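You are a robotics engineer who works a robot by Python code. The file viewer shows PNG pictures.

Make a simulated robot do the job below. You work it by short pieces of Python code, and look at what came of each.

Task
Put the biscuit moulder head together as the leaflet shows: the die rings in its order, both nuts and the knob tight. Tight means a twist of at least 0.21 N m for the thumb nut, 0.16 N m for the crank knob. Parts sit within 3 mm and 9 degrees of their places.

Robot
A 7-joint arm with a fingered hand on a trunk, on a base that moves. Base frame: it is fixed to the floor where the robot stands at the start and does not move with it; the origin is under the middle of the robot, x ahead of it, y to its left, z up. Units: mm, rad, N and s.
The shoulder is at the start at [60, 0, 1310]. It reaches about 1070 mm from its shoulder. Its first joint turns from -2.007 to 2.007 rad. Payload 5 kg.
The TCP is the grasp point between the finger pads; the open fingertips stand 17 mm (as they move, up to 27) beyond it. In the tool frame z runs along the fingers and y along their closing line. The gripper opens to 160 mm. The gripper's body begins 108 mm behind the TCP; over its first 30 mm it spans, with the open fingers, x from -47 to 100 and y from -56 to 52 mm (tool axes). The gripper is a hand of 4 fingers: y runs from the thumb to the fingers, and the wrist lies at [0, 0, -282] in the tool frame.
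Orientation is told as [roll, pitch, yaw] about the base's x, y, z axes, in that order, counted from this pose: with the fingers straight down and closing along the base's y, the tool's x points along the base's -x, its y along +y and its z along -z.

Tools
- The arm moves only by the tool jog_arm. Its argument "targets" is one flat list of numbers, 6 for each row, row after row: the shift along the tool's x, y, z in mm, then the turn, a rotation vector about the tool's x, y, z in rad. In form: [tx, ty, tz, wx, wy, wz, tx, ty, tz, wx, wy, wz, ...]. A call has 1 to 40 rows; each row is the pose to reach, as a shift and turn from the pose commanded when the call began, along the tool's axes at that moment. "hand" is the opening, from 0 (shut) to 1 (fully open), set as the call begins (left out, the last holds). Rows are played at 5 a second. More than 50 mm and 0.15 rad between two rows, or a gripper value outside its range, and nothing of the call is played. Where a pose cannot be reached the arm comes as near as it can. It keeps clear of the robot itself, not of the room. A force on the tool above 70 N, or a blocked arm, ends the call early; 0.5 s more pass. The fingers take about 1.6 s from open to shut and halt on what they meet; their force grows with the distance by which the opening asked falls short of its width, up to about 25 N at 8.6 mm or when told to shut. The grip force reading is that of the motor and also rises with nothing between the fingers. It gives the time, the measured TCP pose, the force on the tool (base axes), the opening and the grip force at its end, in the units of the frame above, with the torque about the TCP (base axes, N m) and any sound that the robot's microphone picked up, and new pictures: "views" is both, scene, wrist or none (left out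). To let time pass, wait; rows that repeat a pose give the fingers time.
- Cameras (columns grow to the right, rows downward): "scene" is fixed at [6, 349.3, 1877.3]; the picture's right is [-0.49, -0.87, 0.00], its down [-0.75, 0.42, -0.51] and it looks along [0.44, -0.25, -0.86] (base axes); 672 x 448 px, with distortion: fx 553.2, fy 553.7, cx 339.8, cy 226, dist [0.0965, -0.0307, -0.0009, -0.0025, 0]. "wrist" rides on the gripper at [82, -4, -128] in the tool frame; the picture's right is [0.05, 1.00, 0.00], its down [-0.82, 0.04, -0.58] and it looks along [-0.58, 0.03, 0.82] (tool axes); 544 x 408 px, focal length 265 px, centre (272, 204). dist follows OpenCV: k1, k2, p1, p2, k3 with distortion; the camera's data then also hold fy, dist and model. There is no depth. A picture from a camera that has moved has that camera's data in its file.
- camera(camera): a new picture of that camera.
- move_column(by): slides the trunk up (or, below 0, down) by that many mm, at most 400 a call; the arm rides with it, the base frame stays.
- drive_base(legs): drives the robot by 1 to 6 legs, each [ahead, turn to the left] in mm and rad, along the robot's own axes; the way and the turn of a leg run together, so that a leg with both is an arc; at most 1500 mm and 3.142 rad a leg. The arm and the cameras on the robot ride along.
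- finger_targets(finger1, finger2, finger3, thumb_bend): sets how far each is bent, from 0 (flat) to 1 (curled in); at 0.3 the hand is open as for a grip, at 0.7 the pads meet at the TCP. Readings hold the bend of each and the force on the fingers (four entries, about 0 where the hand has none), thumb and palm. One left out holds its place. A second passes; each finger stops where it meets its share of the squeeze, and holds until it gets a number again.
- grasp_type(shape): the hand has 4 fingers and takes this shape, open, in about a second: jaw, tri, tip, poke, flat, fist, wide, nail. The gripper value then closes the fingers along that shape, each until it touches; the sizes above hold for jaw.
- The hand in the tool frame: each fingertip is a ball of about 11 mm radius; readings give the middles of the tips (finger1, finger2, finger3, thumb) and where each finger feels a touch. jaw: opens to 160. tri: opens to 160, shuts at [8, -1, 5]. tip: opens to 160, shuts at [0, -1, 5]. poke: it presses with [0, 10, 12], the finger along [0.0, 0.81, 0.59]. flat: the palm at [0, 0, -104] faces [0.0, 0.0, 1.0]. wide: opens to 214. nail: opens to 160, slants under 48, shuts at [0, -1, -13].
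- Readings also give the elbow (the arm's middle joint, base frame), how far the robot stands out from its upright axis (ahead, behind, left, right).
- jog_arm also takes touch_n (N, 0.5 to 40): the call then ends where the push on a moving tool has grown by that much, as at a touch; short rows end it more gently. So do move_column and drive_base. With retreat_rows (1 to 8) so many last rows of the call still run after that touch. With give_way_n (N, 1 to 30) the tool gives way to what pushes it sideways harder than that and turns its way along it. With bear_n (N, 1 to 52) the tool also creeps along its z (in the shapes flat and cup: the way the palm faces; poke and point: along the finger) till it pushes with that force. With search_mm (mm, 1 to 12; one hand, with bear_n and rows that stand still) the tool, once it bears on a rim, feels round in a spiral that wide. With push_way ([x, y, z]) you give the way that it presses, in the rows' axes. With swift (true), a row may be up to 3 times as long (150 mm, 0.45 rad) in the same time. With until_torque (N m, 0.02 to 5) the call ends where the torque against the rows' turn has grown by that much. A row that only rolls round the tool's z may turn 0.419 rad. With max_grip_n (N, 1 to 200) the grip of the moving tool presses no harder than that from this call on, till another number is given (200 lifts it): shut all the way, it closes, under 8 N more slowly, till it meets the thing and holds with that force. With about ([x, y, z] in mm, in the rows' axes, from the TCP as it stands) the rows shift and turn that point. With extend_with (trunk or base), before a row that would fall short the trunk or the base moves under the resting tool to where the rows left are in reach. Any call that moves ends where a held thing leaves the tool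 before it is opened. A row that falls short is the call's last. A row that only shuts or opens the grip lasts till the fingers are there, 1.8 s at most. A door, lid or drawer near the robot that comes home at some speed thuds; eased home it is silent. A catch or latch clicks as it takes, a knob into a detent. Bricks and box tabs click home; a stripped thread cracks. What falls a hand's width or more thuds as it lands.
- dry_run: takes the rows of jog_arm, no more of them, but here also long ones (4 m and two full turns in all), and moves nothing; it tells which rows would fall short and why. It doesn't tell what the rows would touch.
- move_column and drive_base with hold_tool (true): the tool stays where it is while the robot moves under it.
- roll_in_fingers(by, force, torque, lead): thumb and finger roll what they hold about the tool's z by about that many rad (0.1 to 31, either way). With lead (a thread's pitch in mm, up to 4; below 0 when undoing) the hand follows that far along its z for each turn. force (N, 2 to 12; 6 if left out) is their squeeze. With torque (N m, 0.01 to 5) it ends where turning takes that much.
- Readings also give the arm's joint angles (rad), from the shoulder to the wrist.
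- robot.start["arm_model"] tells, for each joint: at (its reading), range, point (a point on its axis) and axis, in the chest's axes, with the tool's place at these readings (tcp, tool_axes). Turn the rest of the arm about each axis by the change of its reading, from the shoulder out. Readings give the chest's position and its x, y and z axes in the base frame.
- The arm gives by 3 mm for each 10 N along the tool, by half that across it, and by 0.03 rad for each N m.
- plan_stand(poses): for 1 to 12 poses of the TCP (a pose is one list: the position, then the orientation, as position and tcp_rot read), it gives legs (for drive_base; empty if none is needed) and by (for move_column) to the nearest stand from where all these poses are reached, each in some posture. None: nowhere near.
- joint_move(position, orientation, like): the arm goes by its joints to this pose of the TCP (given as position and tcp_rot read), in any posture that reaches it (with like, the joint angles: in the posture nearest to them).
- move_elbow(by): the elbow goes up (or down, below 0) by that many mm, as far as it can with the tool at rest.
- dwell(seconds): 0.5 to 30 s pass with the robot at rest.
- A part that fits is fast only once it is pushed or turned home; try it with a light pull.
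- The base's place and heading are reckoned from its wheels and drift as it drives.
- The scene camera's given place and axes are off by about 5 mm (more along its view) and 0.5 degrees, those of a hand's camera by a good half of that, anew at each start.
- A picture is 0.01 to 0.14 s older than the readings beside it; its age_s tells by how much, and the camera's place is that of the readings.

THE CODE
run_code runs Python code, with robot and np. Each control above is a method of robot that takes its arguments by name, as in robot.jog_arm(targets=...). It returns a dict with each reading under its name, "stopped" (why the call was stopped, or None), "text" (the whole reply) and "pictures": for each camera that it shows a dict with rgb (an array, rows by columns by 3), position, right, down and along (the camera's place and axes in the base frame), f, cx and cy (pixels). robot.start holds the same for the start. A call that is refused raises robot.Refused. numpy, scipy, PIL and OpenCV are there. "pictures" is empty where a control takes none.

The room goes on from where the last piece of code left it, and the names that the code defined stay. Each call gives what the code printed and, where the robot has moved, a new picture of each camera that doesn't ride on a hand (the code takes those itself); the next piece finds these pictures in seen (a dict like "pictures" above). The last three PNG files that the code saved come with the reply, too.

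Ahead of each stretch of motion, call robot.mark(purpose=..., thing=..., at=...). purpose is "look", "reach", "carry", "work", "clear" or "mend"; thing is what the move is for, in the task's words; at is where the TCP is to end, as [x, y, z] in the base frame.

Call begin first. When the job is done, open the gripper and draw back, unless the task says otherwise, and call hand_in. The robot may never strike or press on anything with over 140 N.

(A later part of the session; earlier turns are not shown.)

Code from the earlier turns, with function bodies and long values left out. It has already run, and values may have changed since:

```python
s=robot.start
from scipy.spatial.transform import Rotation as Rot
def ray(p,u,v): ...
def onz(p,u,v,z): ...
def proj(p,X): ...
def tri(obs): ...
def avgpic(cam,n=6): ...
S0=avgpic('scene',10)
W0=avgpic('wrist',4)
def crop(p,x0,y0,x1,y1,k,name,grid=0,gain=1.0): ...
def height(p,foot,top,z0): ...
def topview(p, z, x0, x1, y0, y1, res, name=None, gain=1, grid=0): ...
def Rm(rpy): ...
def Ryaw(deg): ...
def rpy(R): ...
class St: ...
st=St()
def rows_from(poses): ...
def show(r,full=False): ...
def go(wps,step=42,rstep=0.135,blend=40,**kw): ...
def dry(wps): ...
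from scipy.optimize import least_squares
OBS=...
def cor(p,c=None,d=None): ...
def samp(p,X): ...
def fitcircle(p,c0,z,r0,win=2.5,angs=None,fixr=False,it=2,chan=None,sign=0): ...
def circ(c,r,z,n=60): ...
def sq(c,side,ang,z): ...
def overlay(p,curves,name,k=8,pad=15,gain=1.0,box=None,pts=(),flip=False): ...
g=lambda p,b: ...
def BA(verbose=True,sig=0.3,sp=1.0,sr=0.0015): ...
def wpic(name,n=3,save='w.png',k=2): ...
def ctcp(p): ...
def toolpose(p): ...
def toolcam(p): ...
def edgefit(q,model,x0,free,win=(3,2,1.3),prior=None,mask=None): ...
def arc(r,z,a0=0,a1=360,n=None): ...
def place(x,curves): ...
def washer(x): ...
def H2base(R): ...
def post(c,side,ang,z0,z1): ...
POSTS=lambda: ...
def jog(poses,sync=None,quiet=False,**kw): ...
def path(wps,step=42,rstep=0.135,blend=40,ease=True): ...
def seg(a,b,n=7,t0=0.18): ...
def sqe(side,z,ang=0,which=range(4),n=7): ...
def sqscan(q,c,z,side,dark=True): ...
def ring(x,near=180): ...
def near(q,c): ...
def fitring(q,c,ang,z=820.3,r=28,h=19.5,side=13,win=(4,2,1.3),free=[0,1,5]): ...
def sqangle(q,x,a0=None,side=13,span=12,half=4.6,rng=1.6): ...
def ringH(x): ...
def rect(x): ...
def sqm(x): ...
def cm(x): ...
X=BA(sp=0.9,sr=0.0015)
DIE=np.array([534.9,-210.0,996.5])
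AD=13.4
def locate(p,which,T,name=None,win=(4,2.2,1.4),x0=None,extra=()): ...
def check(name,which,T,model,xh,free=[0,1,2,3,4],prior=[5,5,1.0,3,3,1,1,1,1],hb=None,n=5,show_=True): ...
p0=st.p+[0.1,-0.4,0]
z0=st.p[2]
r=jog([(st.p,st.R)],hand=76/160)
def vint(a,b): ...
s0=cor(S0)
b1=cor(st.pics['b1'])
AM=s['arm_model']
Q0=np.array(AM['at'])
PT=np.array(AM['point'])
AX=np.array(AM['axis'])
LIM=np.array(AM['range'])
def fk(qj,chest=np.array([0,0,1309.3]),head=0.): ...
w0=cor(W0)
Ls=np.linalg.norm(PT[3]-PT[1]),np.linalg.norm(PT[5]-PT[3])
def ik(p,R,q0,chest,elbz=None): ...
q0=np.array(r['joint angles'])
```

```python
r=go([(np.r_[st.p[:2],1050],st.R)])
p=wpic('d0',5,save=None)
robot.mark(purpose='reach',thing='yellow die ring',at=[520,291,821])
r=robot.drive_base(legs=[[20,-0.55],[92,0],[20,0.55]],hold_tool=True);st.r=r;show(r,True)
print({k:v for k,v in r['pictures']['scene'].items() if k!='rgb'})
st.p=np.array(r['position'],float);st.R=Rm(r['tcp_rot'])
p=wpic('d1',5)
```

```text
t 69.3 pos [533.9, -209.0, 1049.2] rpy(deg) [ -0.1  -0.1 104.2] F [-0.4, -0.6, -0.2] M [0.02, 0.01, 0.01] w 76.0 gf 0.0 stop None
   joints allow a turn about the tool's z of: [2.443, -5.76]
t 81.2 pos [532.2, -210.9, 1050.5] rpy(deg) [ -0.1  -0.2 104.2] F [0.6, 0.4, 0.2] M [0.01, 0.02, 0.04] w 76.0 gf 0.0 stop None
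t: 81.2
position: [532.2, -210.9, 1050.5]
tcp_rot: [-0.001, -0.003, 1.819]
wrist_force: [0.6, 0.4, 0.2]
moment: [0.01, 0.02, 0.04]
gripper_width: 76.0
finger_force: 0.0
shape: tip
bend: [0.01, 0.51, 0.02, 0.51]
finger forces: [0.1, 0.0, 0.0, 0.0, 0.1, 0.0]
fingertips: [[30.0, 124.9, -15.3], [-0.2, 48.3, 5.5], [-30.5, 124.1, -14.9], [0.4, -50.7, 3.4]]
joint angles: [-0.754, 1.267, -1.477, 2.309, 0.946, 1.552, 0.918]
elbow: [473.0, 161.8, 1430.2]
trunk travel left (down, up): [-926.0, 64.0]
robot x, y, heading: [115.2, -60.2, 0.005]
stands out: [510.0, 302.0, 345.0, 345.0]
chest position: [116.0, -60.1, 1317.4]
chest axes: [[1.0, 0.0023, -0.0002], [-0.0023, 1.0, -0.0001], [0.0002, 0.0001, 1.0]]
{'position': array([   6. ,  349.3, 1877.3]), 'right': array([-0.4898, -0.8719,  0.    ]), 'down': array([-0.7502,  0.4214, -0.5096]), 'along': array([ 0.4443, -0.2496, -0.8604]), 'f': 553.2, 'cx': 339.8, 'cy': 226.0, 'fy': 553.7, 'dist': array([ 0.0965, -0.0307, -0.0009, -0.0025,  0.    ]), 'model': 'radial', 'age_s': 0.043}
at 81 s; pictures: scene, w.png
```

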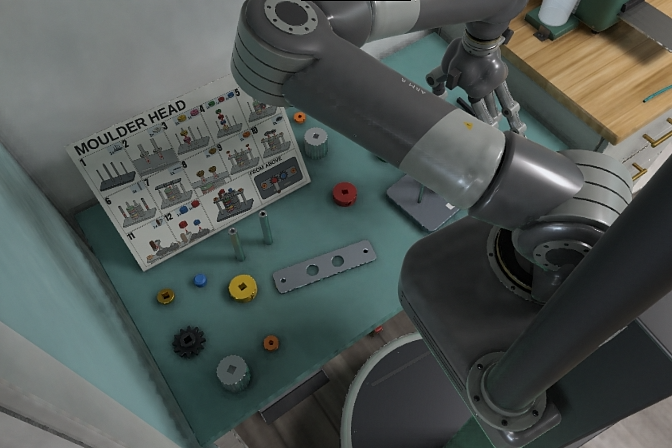

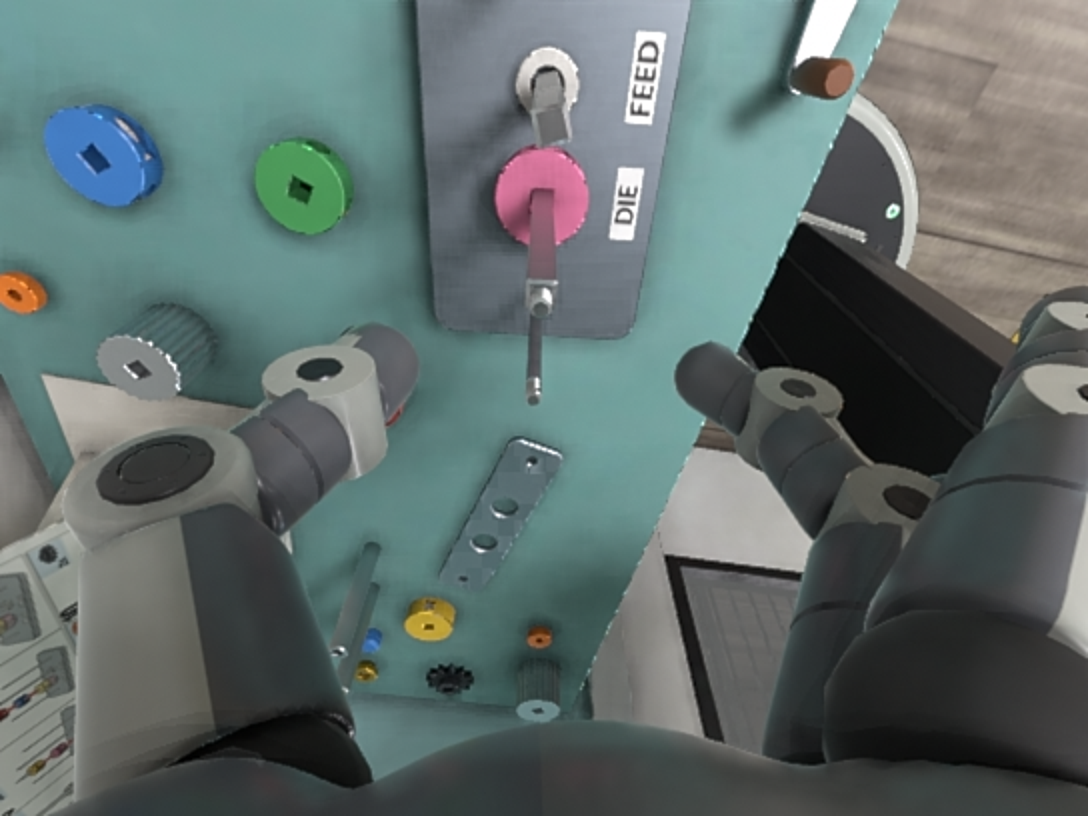

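```python
for k in ('d0','d1'):
    p=st.pics[k];Ta,xx,inf=locate(p,'FDf',np.r_[DIE[:2],983]);print(k,xx.round(2),inf,toolpose(p)[0].round(1),np.degrees(rpy(toolpose(p)[1])).round(2))
    q=cor(p)
    for n,a in (('green',-14.5),('yellow',10),('blue',43)):
        xx,inf,cv=fitring(q,X[n],a,free=[0,1]);print('  ',n,(xx[:2]-X[n][:2]).round(1),inf,sqangle(q,xx)[0])
    xx,inf=edgefit(q,lambda x:place(x,[arc(28,0,0,360,60)]),[DIE[0],DIE[1],843,0,0,0],[0,1,2]);print('  pink on shaft',xx.round(1),inf)
tp,Rp=toolpose(st.pics['d1']);st.p=(tp+st.p)/2;st.R=Ryaw(104.3)
dry([([520,100,1040],Ryaw(106)),([520,291,960],Ryaw(108)),([520,291,821],Ryaw(108))])
```

```text
d0 [-0.66 -0.19  0.08  0.01  0.01 -0.  ] {'n': 115, 'N': 116, 'good': 0.94, 'rms': 0.31} [ 533.6 -210.3 1050.1] [  0.05  -0.1  104.3 ]
   green [-0.1 -0.1] {'n': 86, 'N': 86, 'good': 0.88, 'rms': 0.37} -14.5
   yellow [-0.7  0.9] {'n': 86, 'N': 86, 'good': 0.97, 'rms': 0.25} 13.0
   blue [-0.2  0.1] {'n': 86, 'N': 86, 'good': 0.94, 'rms': 0.29} 43.5
  pink on shaft [ 535.2 -210.9  844.8    0.     0.     0. ] {'n': 55, 'N': 60, 'good': 0.89, 'rms': 0.41}
d1 [-0.49 -1.04  0.01 -0.02 -0.03  0.03] {'n': 116, 'N': 116, 'good': 0.96, 'rms': 0.3} [ 531.8 -212.  1048.9] [ -0.05  -0.08 104.37]
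   green [-0.4 -0.7] {'n': 86, 'N': 86, 'good': 0.84, 'rms': 0.39} -12.5
   yellow [-1.1 -2.3] {'n': 86, 'N': 86, 'good': 0.9, 'rms': 0.36} 8.5
   blue [-0.6 -0.6] {'n': 86, 'N': 86, 'good': 0.94, 'rms': 0.32} 43.5
  pink on shaft [ 535.3 -211.6  844.8    0.     0.     0. ] {'n': 56, 'N': 60, 'good': 0.88, 'rms': 0.39}
every row is in reach
fingertips at the last pose, as now bent (base frame): [[410.0, 225.0, 837.0], [474.0, 277.0, 816.0], [392.0, 282.0, 837.0], [568.0, 308.0, 818.0]]
at 81 s; pictures: scene
```

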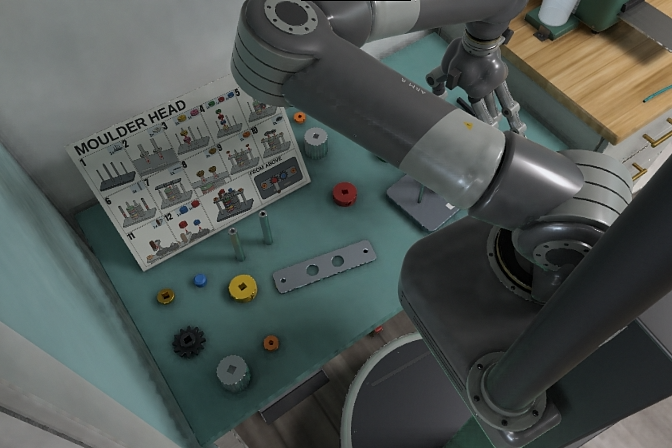

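```python
R=Ryaw(108);tgt=np.r_[520.3,291,850]-R@np.array([0,-1,0])
r=go([([525,-100,1045],Ryaw(105)),(np.r_[tgt[:2],975],R),(np.r_[tgt[:2],935],R)],blend=35)
p=wpic('e1',4);q=cor(p);tp,Rp=toolpose(p);print(r['joint angles'],r['elbow'],r['stands out'])
xp,inf,cv=fitring(q,X['yellow'],11,free=[0,1]);print(xp.round(2),inf,'in hand',H2base(Rp).T@(xp[:3]-tp),sqangle(q,xp))
```

```text
t 84.7 pos [518.7, 292.1, 935.9] rpy(deg) [ -0.2  -0.1 108. ] F [-0.6, 0.6, -0.1] M [0.05, -0.01, 0.02] w 76.0 gf 0.1 stop None
   joints allow a turn about the tool's z of: [0.873, -6.283]
[-1.791, 1.665, -1.393, 1.963, 1.199, 1.737, 2.107] [128.1, 322.6, 1271.9] [497.0, 302.0, 459.0, 345.0]
[519.5  291.02 820.3    0.     0.    11.    28.    13.    19.5 ] {'n': 86, 'N': 86, 'good': 0.76, 'rms': 0.51} in hand [  -0.01825599   -0.76390189 -115.49031614] (np.float64(13.5), [7.0, 19.5, 12.5, 14.5])
at 85 s; pictures: scene, w.png
```

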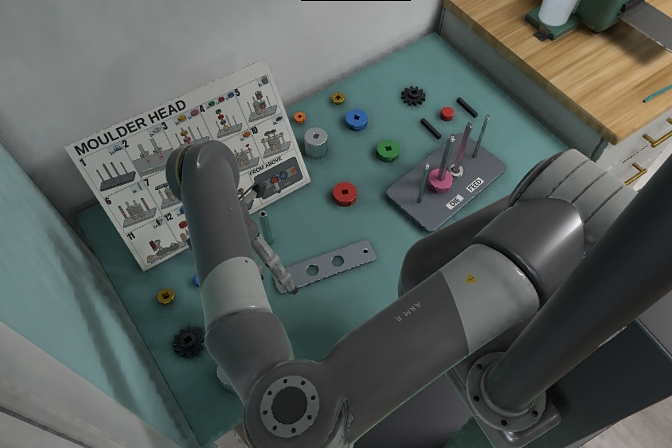

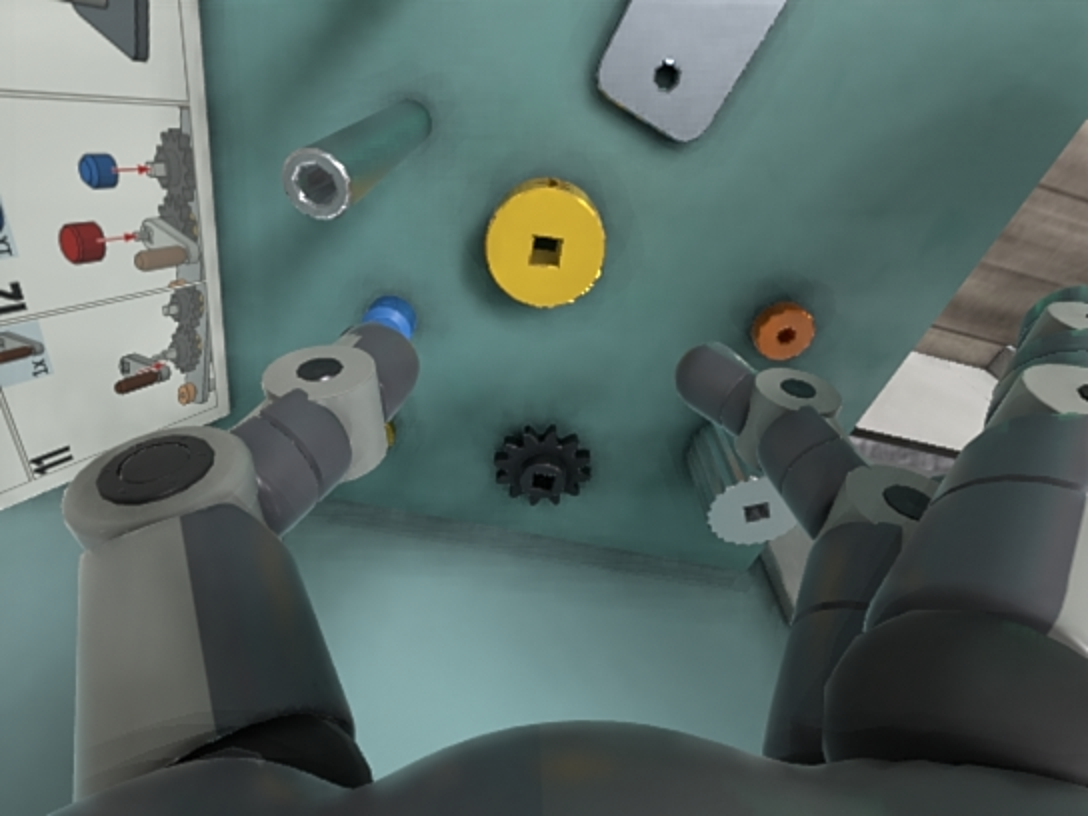

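```python
OBS['e1']={'spB':(158.3,91.5),'nutB':(393.6,167.7),'gearB':(271.7,241),'rollB':(378.3,256.2),'brL':(333.7,37.4),'yellow':tuple(proj(q,xp[:3])[0])}
OBS['c1'].update({'spA':(195.5,285.1),'spB':(172.2,322.6),'nutB':(301.6,311),'gearB':(216.3,333.8),'brL':(276,252.3)})
OBS['S0'].update({'spA':(262.3,213.2),'spB':(231.9,230.3),'nutB':(270.4,342),'gearB':(187.3,339.2),'rollB':(231,369)})
for n in ('spA','spB','nutB','gearB','rollB','brL'):
    X[n],e=tri([(cor(st.pics[k]),*o[n]) for k,o in OBS.items() if n in o and k not in('a7',)]);print(n,X[n].round(1),np.round(e,1))
print('spB in tool',Rp.T@(X['spB']-tp))
def grab(tgt,R,grip,lift=60,step=30):
    r=go([(tgt+[0,0,14],R),(tgt,R)],step=step,blend=0)
    return r
d=np.r_[xp[:2]-(tp+Rp@[0,-1,0])[:2],0];tgt=np.r_[(st.p+d*0.7)[:2],822]
r=go([(tgt,st.R)],step=32)
p=wpic('e2',3);q=cor(p);tp,Rp=toolpose(p)
xp,inf,cv=fitring(q,xp,12,free=[0,1]);print(xp.round(2),inf,'in hand',H2base(Rp).T@(xp[:3]-tp),sqangle(q,xp))
```

```text
spA [600.7 195.3 918.1] [0.2 0.2]
spB [592.9 264.7 918.3] [0.2 0.1 0.3]
nutB [385.  290.2 814.4] [0.6 0.5 0.9]
gearB [468.4 429.5 818.7] [0.2 0.7 0.7]
rollB [359.8 377.1 854.5] [0.5 0.5]
brL [497.4 209.9 806.8] [0.5 0.3 0.7]
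spB in tool [ 47.48696851 -62.84840004  17.61498104]
t 86.2 pos [519.2, 292.6, 823.5] rpy(deg) [ -0.2  -0.2 108. ] F [0.0, -0.1, 0.0] M [0.02, 0.0, -0.02] w 76.0 gf 0.1 stop None
   joints allow a turn about the tool's z of: [0.524, -6.283]
[520.51 292.35 820.3    0.     0.    12.    28.    13.    19.5 ] {'n': 86, 'N': 86, 'good': 0.83, 'rms': 0.53} in hand [-0.49567017 -0.3686953  -3.16847246] (np.float64(14.0), [3.0, 13.5, 13.0, 15.0])
at 86 s; pictures: scene, w.png
```

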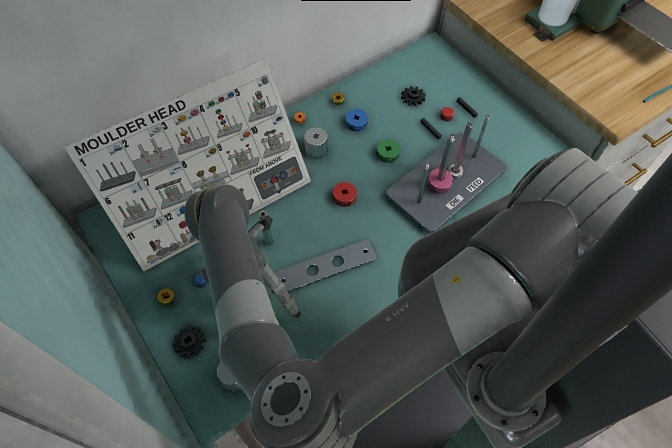

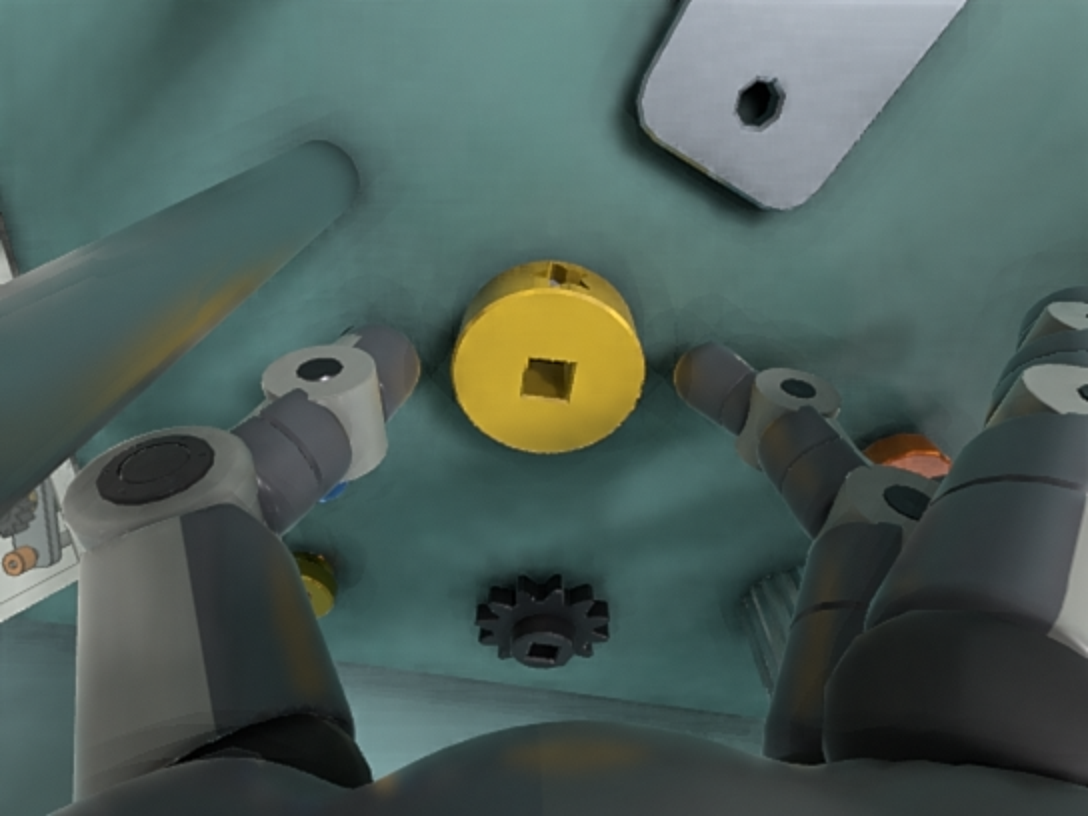

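```python
def shut(n=14,**kw):
    r=jog([(st.p,st.R)],hand=0,max_grip_n=n,**kw);print(r['fingertips'],r['finger forces']);return r
r=shut(14)
p=wpic('e3',5,save=None);q=toolcam(p)
xh,inf=edgefit(q,ringH,[0,-1,-2.5,0,0,-4,28,13,19.5],[0,1,2,3,4],prior=[5,5,1.5,3,3,1,1,1,1],win=(4,2,1.3));a=sqangle(q,xh,-4);print(xh.round(2),inf,a)
xh[5]=a[0];overlay(q,ringH(xh)+ring(xh)[2:],'a.png',k=9)
```

```text
t 88.1 pos [519.0, 292.6, 823.2] rpy(deg) [ -0.2  -0.2 108. ] F [-0.6, -0.5, -0.2] M [0.03, 0.04, 0.0] w 49.7 gf 14.2 stop None
   mean force: [0.01, -0.07, 0.04] | touch: [-, [0.2, 27.5, 5.3], -, [-0.4, -28.5, 4.1]] | joints allow a turn about the tool's z of: [0.524, -6.283]
[[29.6, 111.3, -5.1], [-0.2, 35.3, 6.5], [-29.1, 110.7, -4.4], [0.0, -37.3, 4.1]] [0.0, 13.4, 0.0, 0.1, 13.4, 0.0]
[-1.04 -0.62 -2.29  0.18 -0.89 -4.   28.   13.   19.5 ] {'n': 79, 'N': 79, 'good': 1.0, 'rms': 0.21} (np.float64(-5.0), [-5.0, -4.5, -4.5, -7.5])
at 88 s; pictures: scene, a.png
```

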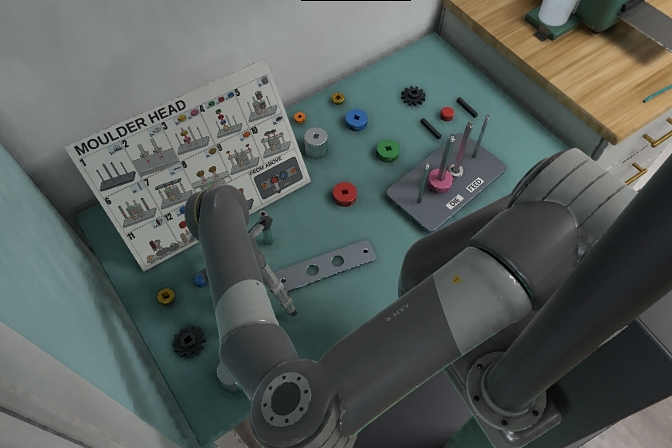

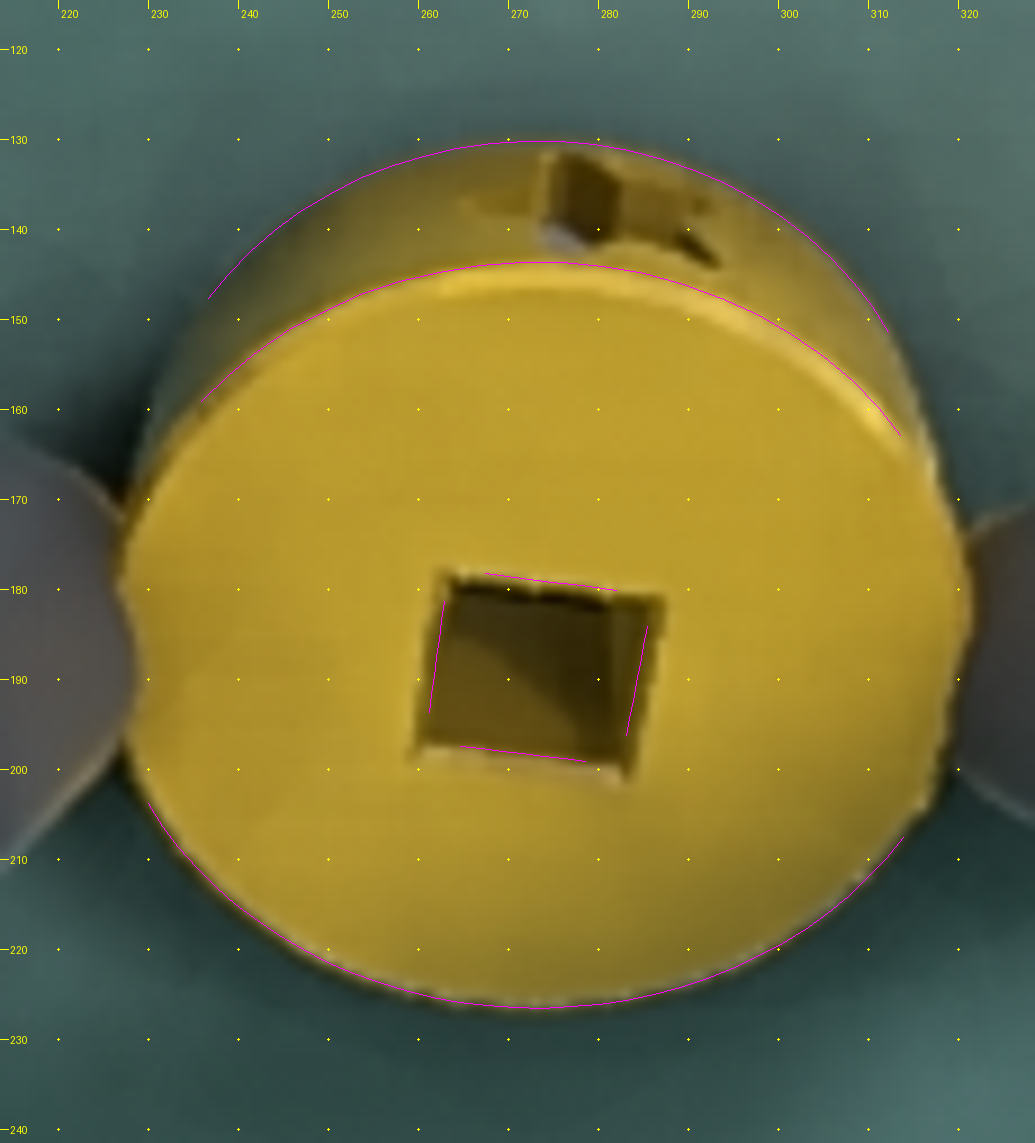

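```python
robot.mark(purpose='carry',thing='yellow die ring',at=[535,-211,899])
def hover(T,ang,xh,zb):
    R=Ryaw(90+ang-xh[5]);off=H2base(R)@np.array([xh[0],xh[1],xh[2]-xh[8]])
    return np.r_[T[:2],zb]-off,R
tgt,R=hover(DIE+[-0.6,0,0],AD,xh,1002.5)
r=go([(np.r_[st.p[:2],985],st.R),([525,-60,1050],R),(tgt+[0,5,22],R),(tgt,R)],blend=45)
xh,d,p=check('e4','FDf',np.r_[DIE[:2],983],ringH,xh);print(sqangle(toolcam(p),xh))
```

```text
t 92.4 pos [533.7, -208.6, 1025.1] rpy(deg) [ -0.1  -0.5 108.6] F [0.0, -0.4, -0.2] M [-0.01, 0.0, 0.0] w 49.4 gf 13.7 stop None
   touch: [-, [0.3, 26.5, 6.2], -, [0.7, -28.0, 4.6]] | joints allow a turn about the tool's z of: [2.443, -6.109]
hand [-0.72 -1.56 -2.14  2.62  1.35 -5.  ] {'n': 79, 'N': 79, 'good': 0.9, 'rms': 0.37} | base [-1.08  0.29 -0.03 -0.04 -0.01  0.12] {'n': 116, 'N': 116, 'good': 0.94, 'rms': 0.33}
bottom middle - target: base [-0.29  0.67 18.63] H [ 0.85  0.05 18.63] tcp-cmd [-0.8  0.9 -1.1] tilt [ -0.03  -0.36 108.75]
(np.float64(-4.0), [-4.5, 3.5, -4.0, -5.5])
at 92 s; pictures: scene, a.png
```

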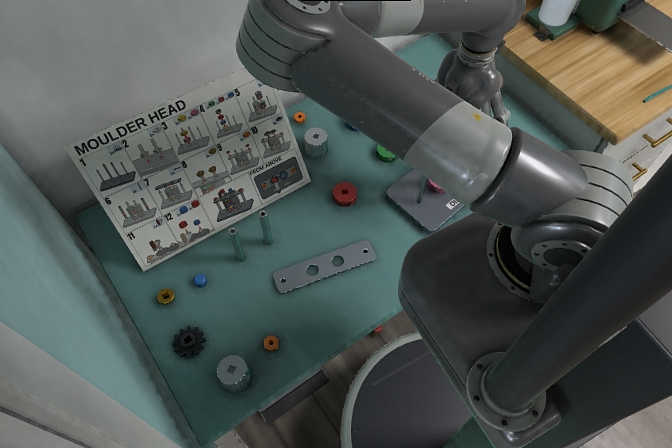

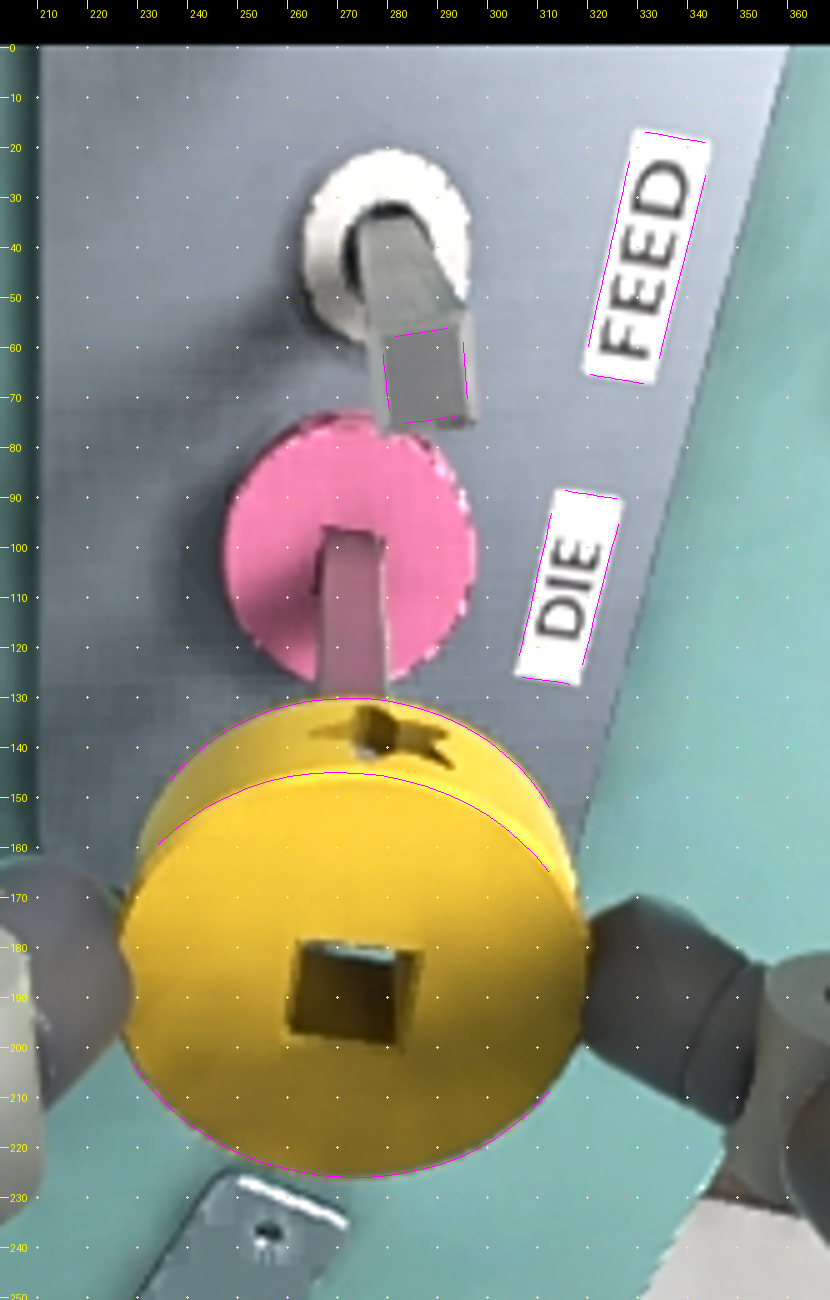

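```python
def thread(d,xh,ztop,zend,touch=6,drift=(0,0),gain=0.8):
    """lower the held part over a shaft whose square ends at ztop, down to TCP height zend"""
    p0=st.p+np.r_[np.array(d[:2])*gain,0];zc=ztop+xh[8]-xh[2]   # TCP height at first contact
    zs=[z for z in (zc+14,zc+8,zc+3) if z<st.p[2]-1]+[zc,zc-2.5,zc-6,zc-11]
    zs=[z for z in zs if z>zend+1]
    z=zs[-1]
    while z-20>zend+4: z-=20;zs.append(z)
    zs+=[zend+3,zend] if zs[-1]>zend+5 else [zend]
    return jog([(np.r_[p0[:2]+np.array(drift)*max(0,zc-z)/100,z],st.R) for z in zs],touch_n=touch)
r=thread(d,xh,983,899,drift=(0,-0.3))
p=wpic('e5',3);print(r['finger forces'])
```

```text
t 98.1 pos [533.0, -209.3, 898.3] rpy(deg) [ -0.1  -0.4 108.6] F [-0.3, 0.0, -1.0] M [0.0, -0.03, -0.02] w 49.4 gf 13.8 stop None
   touch: [-, [0.1, 27.0, 5.8], -, [0.1, -27.6, 4.5]] | joints allow a turn about the tool's z of: [2.269, -6.283]
[0.0, 12.8, 0.1, 0.0, 12.8, 0.0]
at 98 s; pictures: scene, w.png
```

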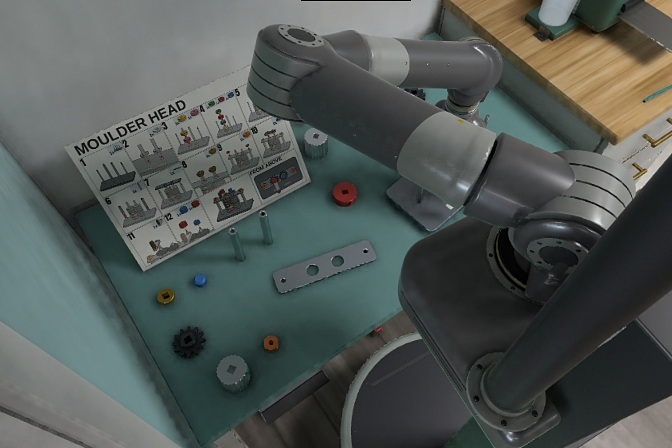

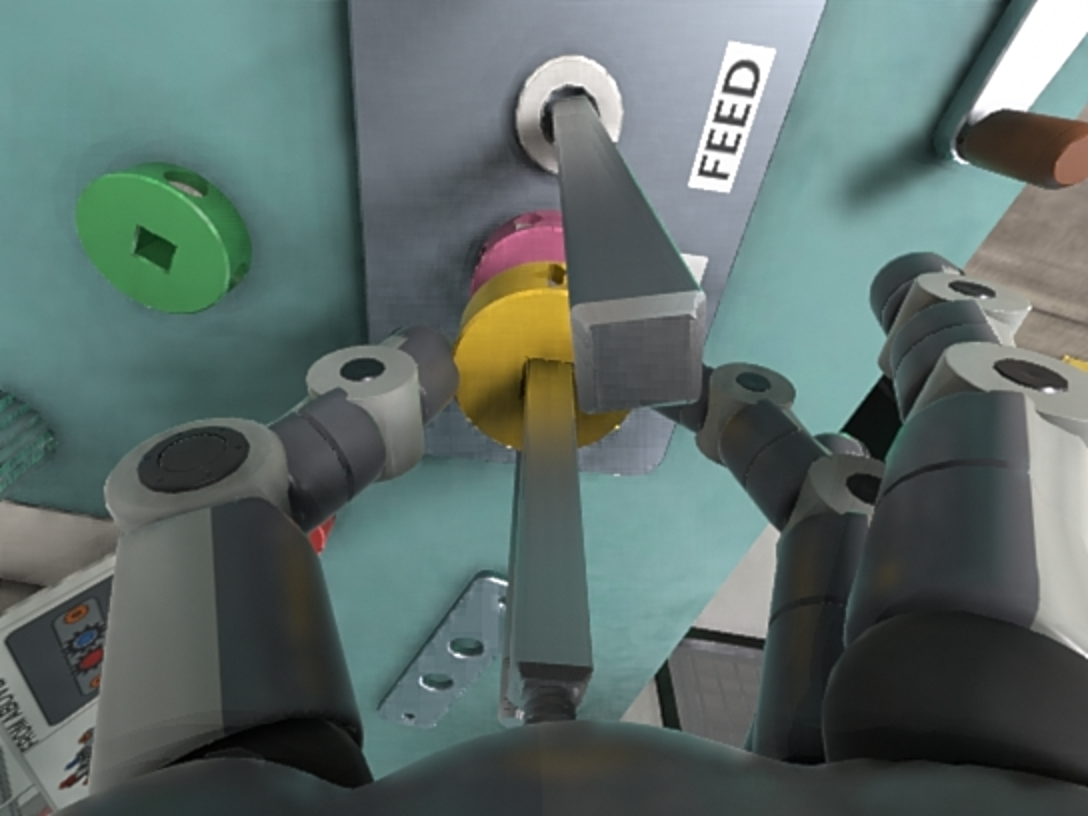

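```python
robot.mark(purpose='clear',thing='yellow die ring',at=[534,-210,1030])
r=jog([(st.p,st.R)],hand=76/160)
robot.mark(purpose='reach',thing='blue die ring',at=[805,-146,821])
R=Ryaw(141.5);tgt=np.r_[805.2,-146,850]-R@np.array([0,-1,0])
r=go([(np.r_[st.p[:2],1042],st.R),([690,-172,1035],Ryaw(127)),(tgt+[-5,0,70],R),(tgt,R)],blend=35)
def look_ring(name,c,a,**kw):
    p=wpic(name,4);q=cor(p);tp,Rp=toolpose(p)
    xp,inf,cv=fitring(q,c,a,free=[0,1],**kw);an=sqangle(q,xp);print(xp.round(2),inf,'in hand',(H2base(Rp).T@(xp[:3]-tp)).round(1),an,'tcp-cmd',(tp-st.p).round(1))
    return xp,np.r_[xp[:2]-(tp+Rp@[0,-1,0])[:2],0],tp-st.p
xp,d,e=look_ring('f1',X['blue'],43.5);print(r['joint angles'])
```

```text
t 99.7 pos [532.7, -209.3, 898.6] rpy(deg) [ -0.1  -0.4 108.6] F [0.0, -0.2, -0.1] M [-0.02, 0.03, 0.02] w 74.8 gf 0.0 stop None
   mean force: [-0.04, -0.18, -0.27] | joints allow a turn about the tool's z of: [2.269, -6.283]
t 103.2 pos [804.6, -146.1, 849.4] rpy(deg) [ -0.1  -0.2 141.5] F [0.0, -0.4, 0.1] M [0.03, -0.03, 0.01] w 75.1 gf 0.1 stop None
   joints allow a turn about the tool's z of: [2.094, -5.236]
[ 804.4  -146.61  820.3     0.      0.     43.5    28.     13.     19.5 ] {'n': 86, 'N': 86, 'good': 0.83, 'rms': 0.46} in hand [ -0.2  -0.7 -30. ] (np.float64(41.5), [41.5, 41.5, 38.0, 43.5]) tcp-cmd [-0.7 -0.3  0.3]
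[-0.485, 1.588, -1.124, 1.332, 1.1, 1.342, 1.037]
at 103 s; pictures: scene, w.png
```

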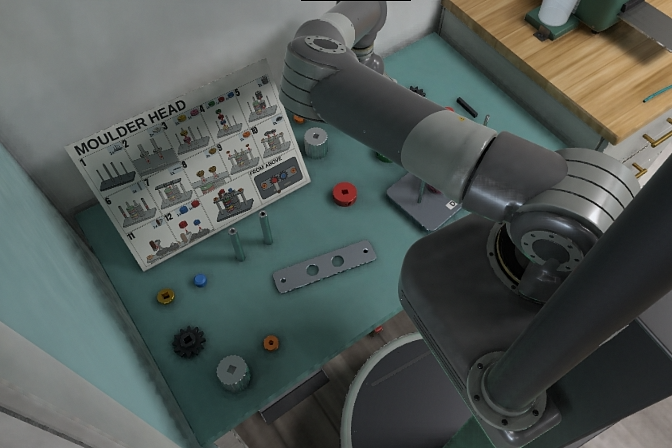

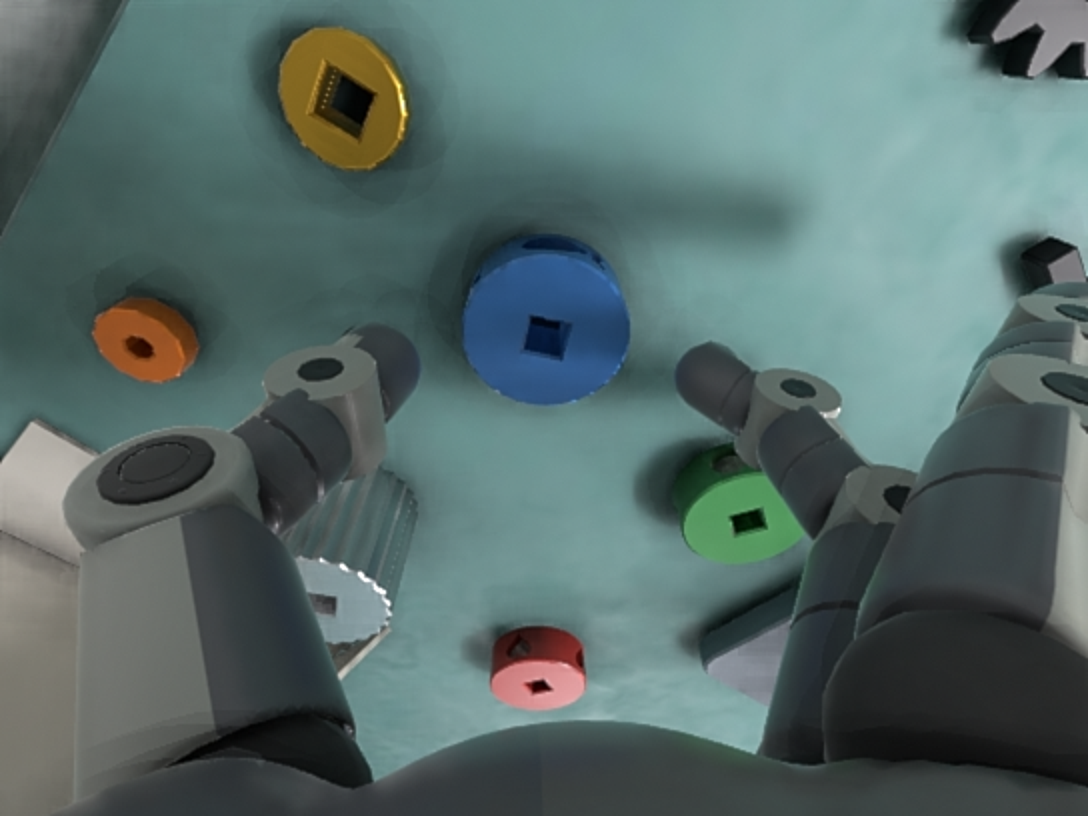

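```python
def take_ring(name,d,e,a,ztcp=820.7,ztop=820.3,h=19.5,grip=14,model=None):
    model=model or ringH
    r=go([(np.r_[(st.p+d)[:2],ztcp-np.clip(e[2],-1.5,1.5)],st.R)],step=20)
    r=shut(grip)
    p=wpic(name,5,save=None);q=toolcam(p)
    xh,inf=edgefit(q,model,[0,-1,ztop-toolpose(p)[0][2],0,0,a,28,13,h],[0,1,2,3,4],prior=[5,5,1.5,1,1,1,1,1,1],win=(4,2,1.3));an=sqangle(q,xh,a);print(xh.round(2),inf,an)
    xh[5]=an[0];overlay(q,model(xh)+ring(xh)[2:],'a.png',k=8)
    return xh
xh=take_ring('f2',d,e,-8.5)
```

```text
t 104.2 pos [804.5, -147.6, 820.4] rpy(deg) [ -0.1  -0.2 141.5] F [0.1, -0.6, -0.8] M [0.0, -0.02, 0.03] w 75.1 gf 0.0 stop None
   joints allow a turn about the tool's z of: [1.92, -5.236]
t 106.1 pos [804.6, -147.6, 820.0] rpy(deg) [ -0.1  -0.2 141.5] F [0.2, -0.6, 0.5] M [0.04, 0.04, -0.02] w 50.5 gf 13.9 stop None
   mean force: [0.07, 0.05, -0.12] | touch: [-, [0.7, 26.9, 5.7], -, [-0.7, -28.3, 3.8]] | joints allow a turn about the tool's z of: [1.92, -5.236]
[[30.3, 106.2, -1.1], [0.2, 34.9, 5.6], [-30.8, 106.7, -1.1], [0.1, -38.0, 3.6]] [0.0, 12.3, 0.2, 0.1, 12.4, 0.1]
[ 0.13 -0.73 -0.26  0.15 -0.6  -8.5  28.   13.   19.5 ] {'n': 79, 'N': 79, 'good': 0.9, 'rms': 0.34} (np.float64(-9.0), [-9.0, -11.0, -9.5, -5.5])
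at 106 s; pictures: scene, a.png
```

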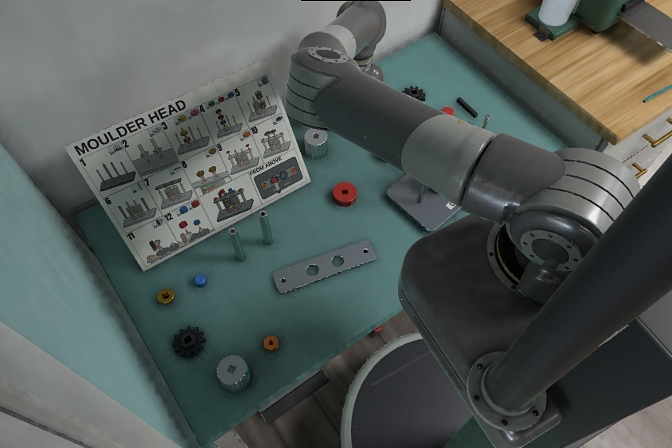

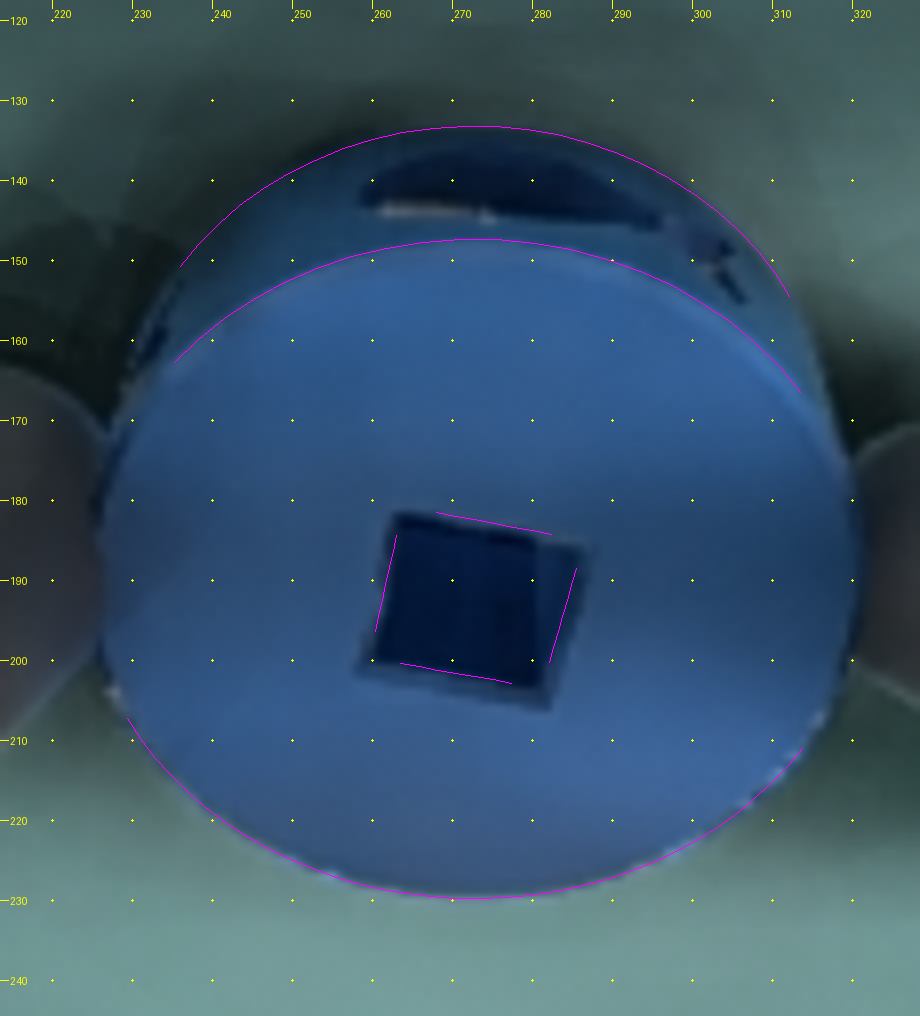

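```python
robot.mark(purpose='carry',thing='blue die ring',at=[535,-211,899])
tgt,R=hover(DIE+[-0.3,0,0],AD,xh,1002.5)
r=go([(st.p+[-4,0,70],st.R),([700,-172,1040],Ryaw(126)),(tgt+[6,0,22],R),(tgt,R)],blend=45)
xh,d,p=check('f3','FDf',np.r_[DIE[:2],983],ringH,xh);print(sqangle(toolcam(p),xh))
```

```text
t 109.2 pos [533.4, -210.2, 1021.3] rpy(deg) [ -0.1  -0.2 112.4] F [-0.1, 0.4, -0.7] M [0.04, 0.04, 0.02] w 50.3 gf 14.2 stop None
   touch: [-, [1.0, 26.7, 6.0], -, [-1.3, -27.8, 4.0]] | joints allow a turn about the tool's z of: [2.618, -5.934]
hand [ 0.2  -1.42 -0.12  2.48  0.65 -9.  ] {'n': 79, 'N': 79, 'good': 0.82, 'rms': 0.46} | base [-0.24  0.42 -0.06  0.   -0.05  0.  ] {'n': 114, 'N': 116, 'good': 0.92, 'rms': 0.35}
bottom middle - target: base [-0.86 -0.06 18.22] H [ 0.31  0.79 18.22] tcp-cmd [-0.7  0.5 -1.5] tilt [ -0.08  -0.12 112.37]
(np.float64(-7.0), [-6.5, -14.5, -6.0, -9.5])
at 109 s; pictures: scene, a.png
```

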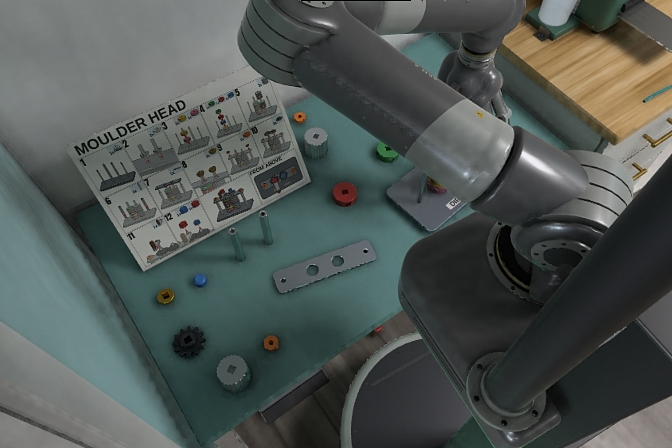

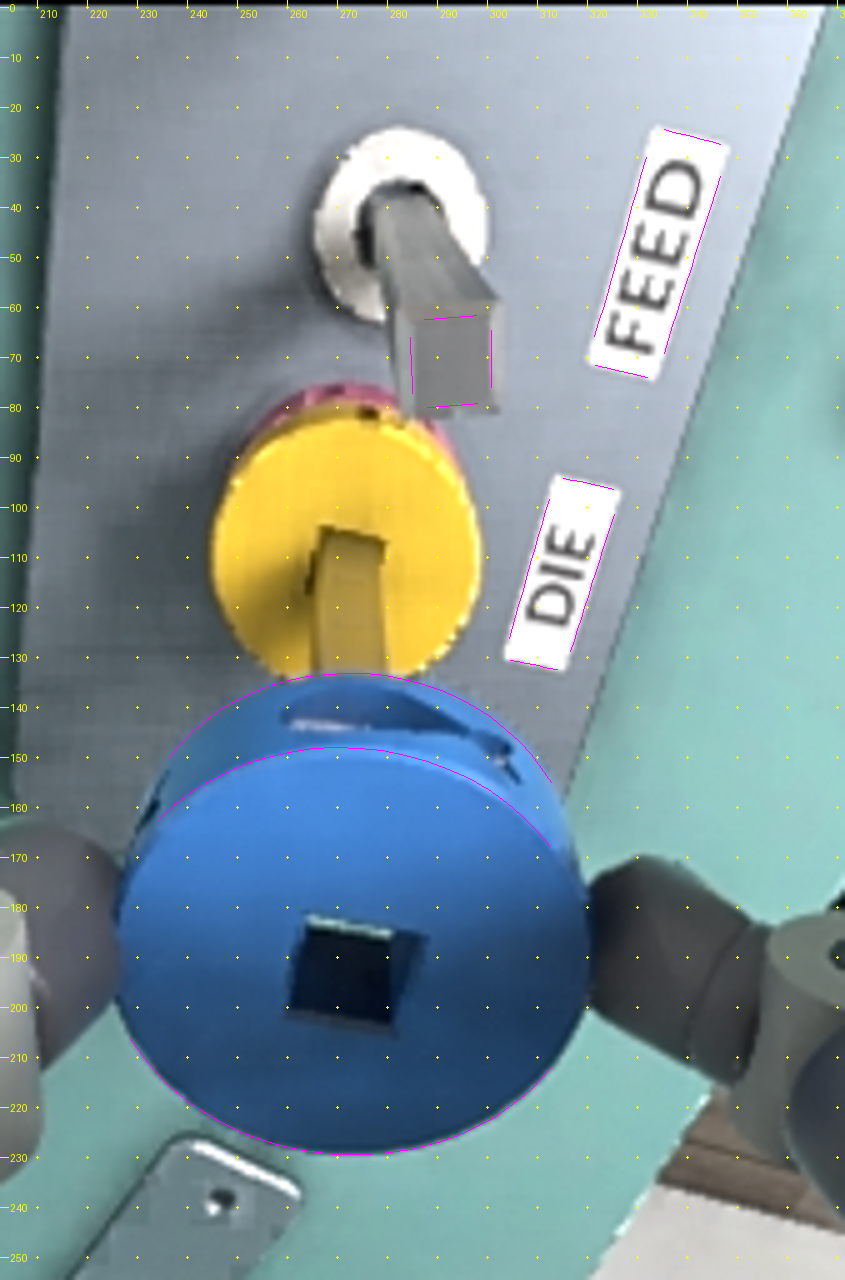

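```python
r=thread(d,xh,983,899,drift=(0,-0.3))
p=wpic('f4',3);print(r['finger forces'])
```

```text
t 114.8 pos [532.8, -210.8, 897.7] rpy(deg) [  0.   -0.2 112.4] F [-0.7, -0.4, 0.0] M [0.01, -0.01, -0.02] w 50.0 gf 13.7 stop None
   touch: [-, [0.8, 27.2, 6.4], -, [-0.8, -28.5, 3.6]] | joints allow a turn about the tool's z of: [2.269, -6.283]
[0.0, 12.8, 0.1, 0.0, 12.6, 0.0]
at 115 s; pictures: scene, w.png
```

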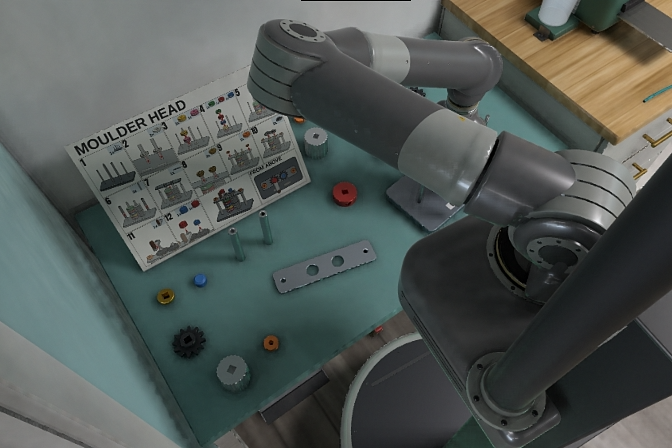

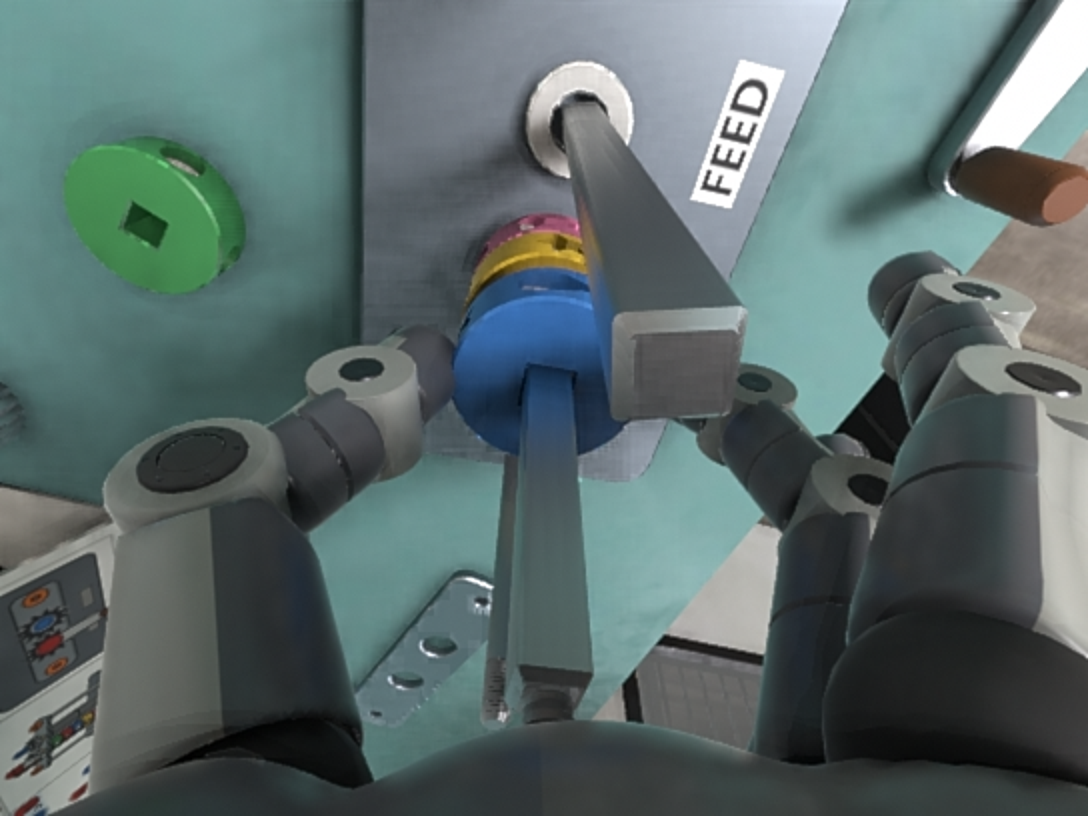

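```python
robot.mark(purpose='clear',thing='blue die ring',at=[534,-210,1030])
r=jog([(st.p,st.R)],hand=76/160)
robot.mark(purpose='reach',thing='red die ring',at=[625,-11,821])
R=Ryaw(79);tgt=np.r_[624.3,-11.3,850]-R@np.array([0,-1,0])
r=go([(np.r_[st.p[:2],1042],st.R),(np.r_[tgt[:2]+[-8,-18],1020],Ryaw(82)),(tgt+[0,0,70],R),(tgt,R)],blend=40)
xp,d,e=look_ring('g1',X['red'],-13);print(r['joint angles'])
```

```text
t 116.2 pos [532.9, -210.7, 897.9] rpy(deg) [  0.   -0.2 112.4] F [0.6, -0.6, 0.6] M [0.0, -0.03, -0.02] w 74.9 gf 0.0 stop None
   mean force: [0.16, -0.33, -0.27] | joints allow a turn about the tool's z of: [2.269, -6.283]
t 119.7 pos [621.9, -11.0, 849.9] rpy(deg) [ 0.1 -0.1 79. ] F [0.0, -0.2, -0.3] M [-0.02, 0.01, 0.04] w 75.1 gf 0.1 stop None
   joints allow a turn about the tool's z of: [1.047, -5.061]
[624.06 -12.98 820.3    0.     0.   -13.    28.    13.    19.5 ] {'n': 86, 'N': 86, 'good': 0.8, 'rms': 0.48} in hand [  0.8  -0.8 -29.2] (np.float64(-11.5), [-19.0, -12.5, -1.0, -9.0]) tcp-cmd [-0.1 -2.5 -0.5]
[-1.122, 1.698, -1.189, 2.004, 1.408, 1.529, 1.941]
at 120 s; pictures: scene, w.png
```

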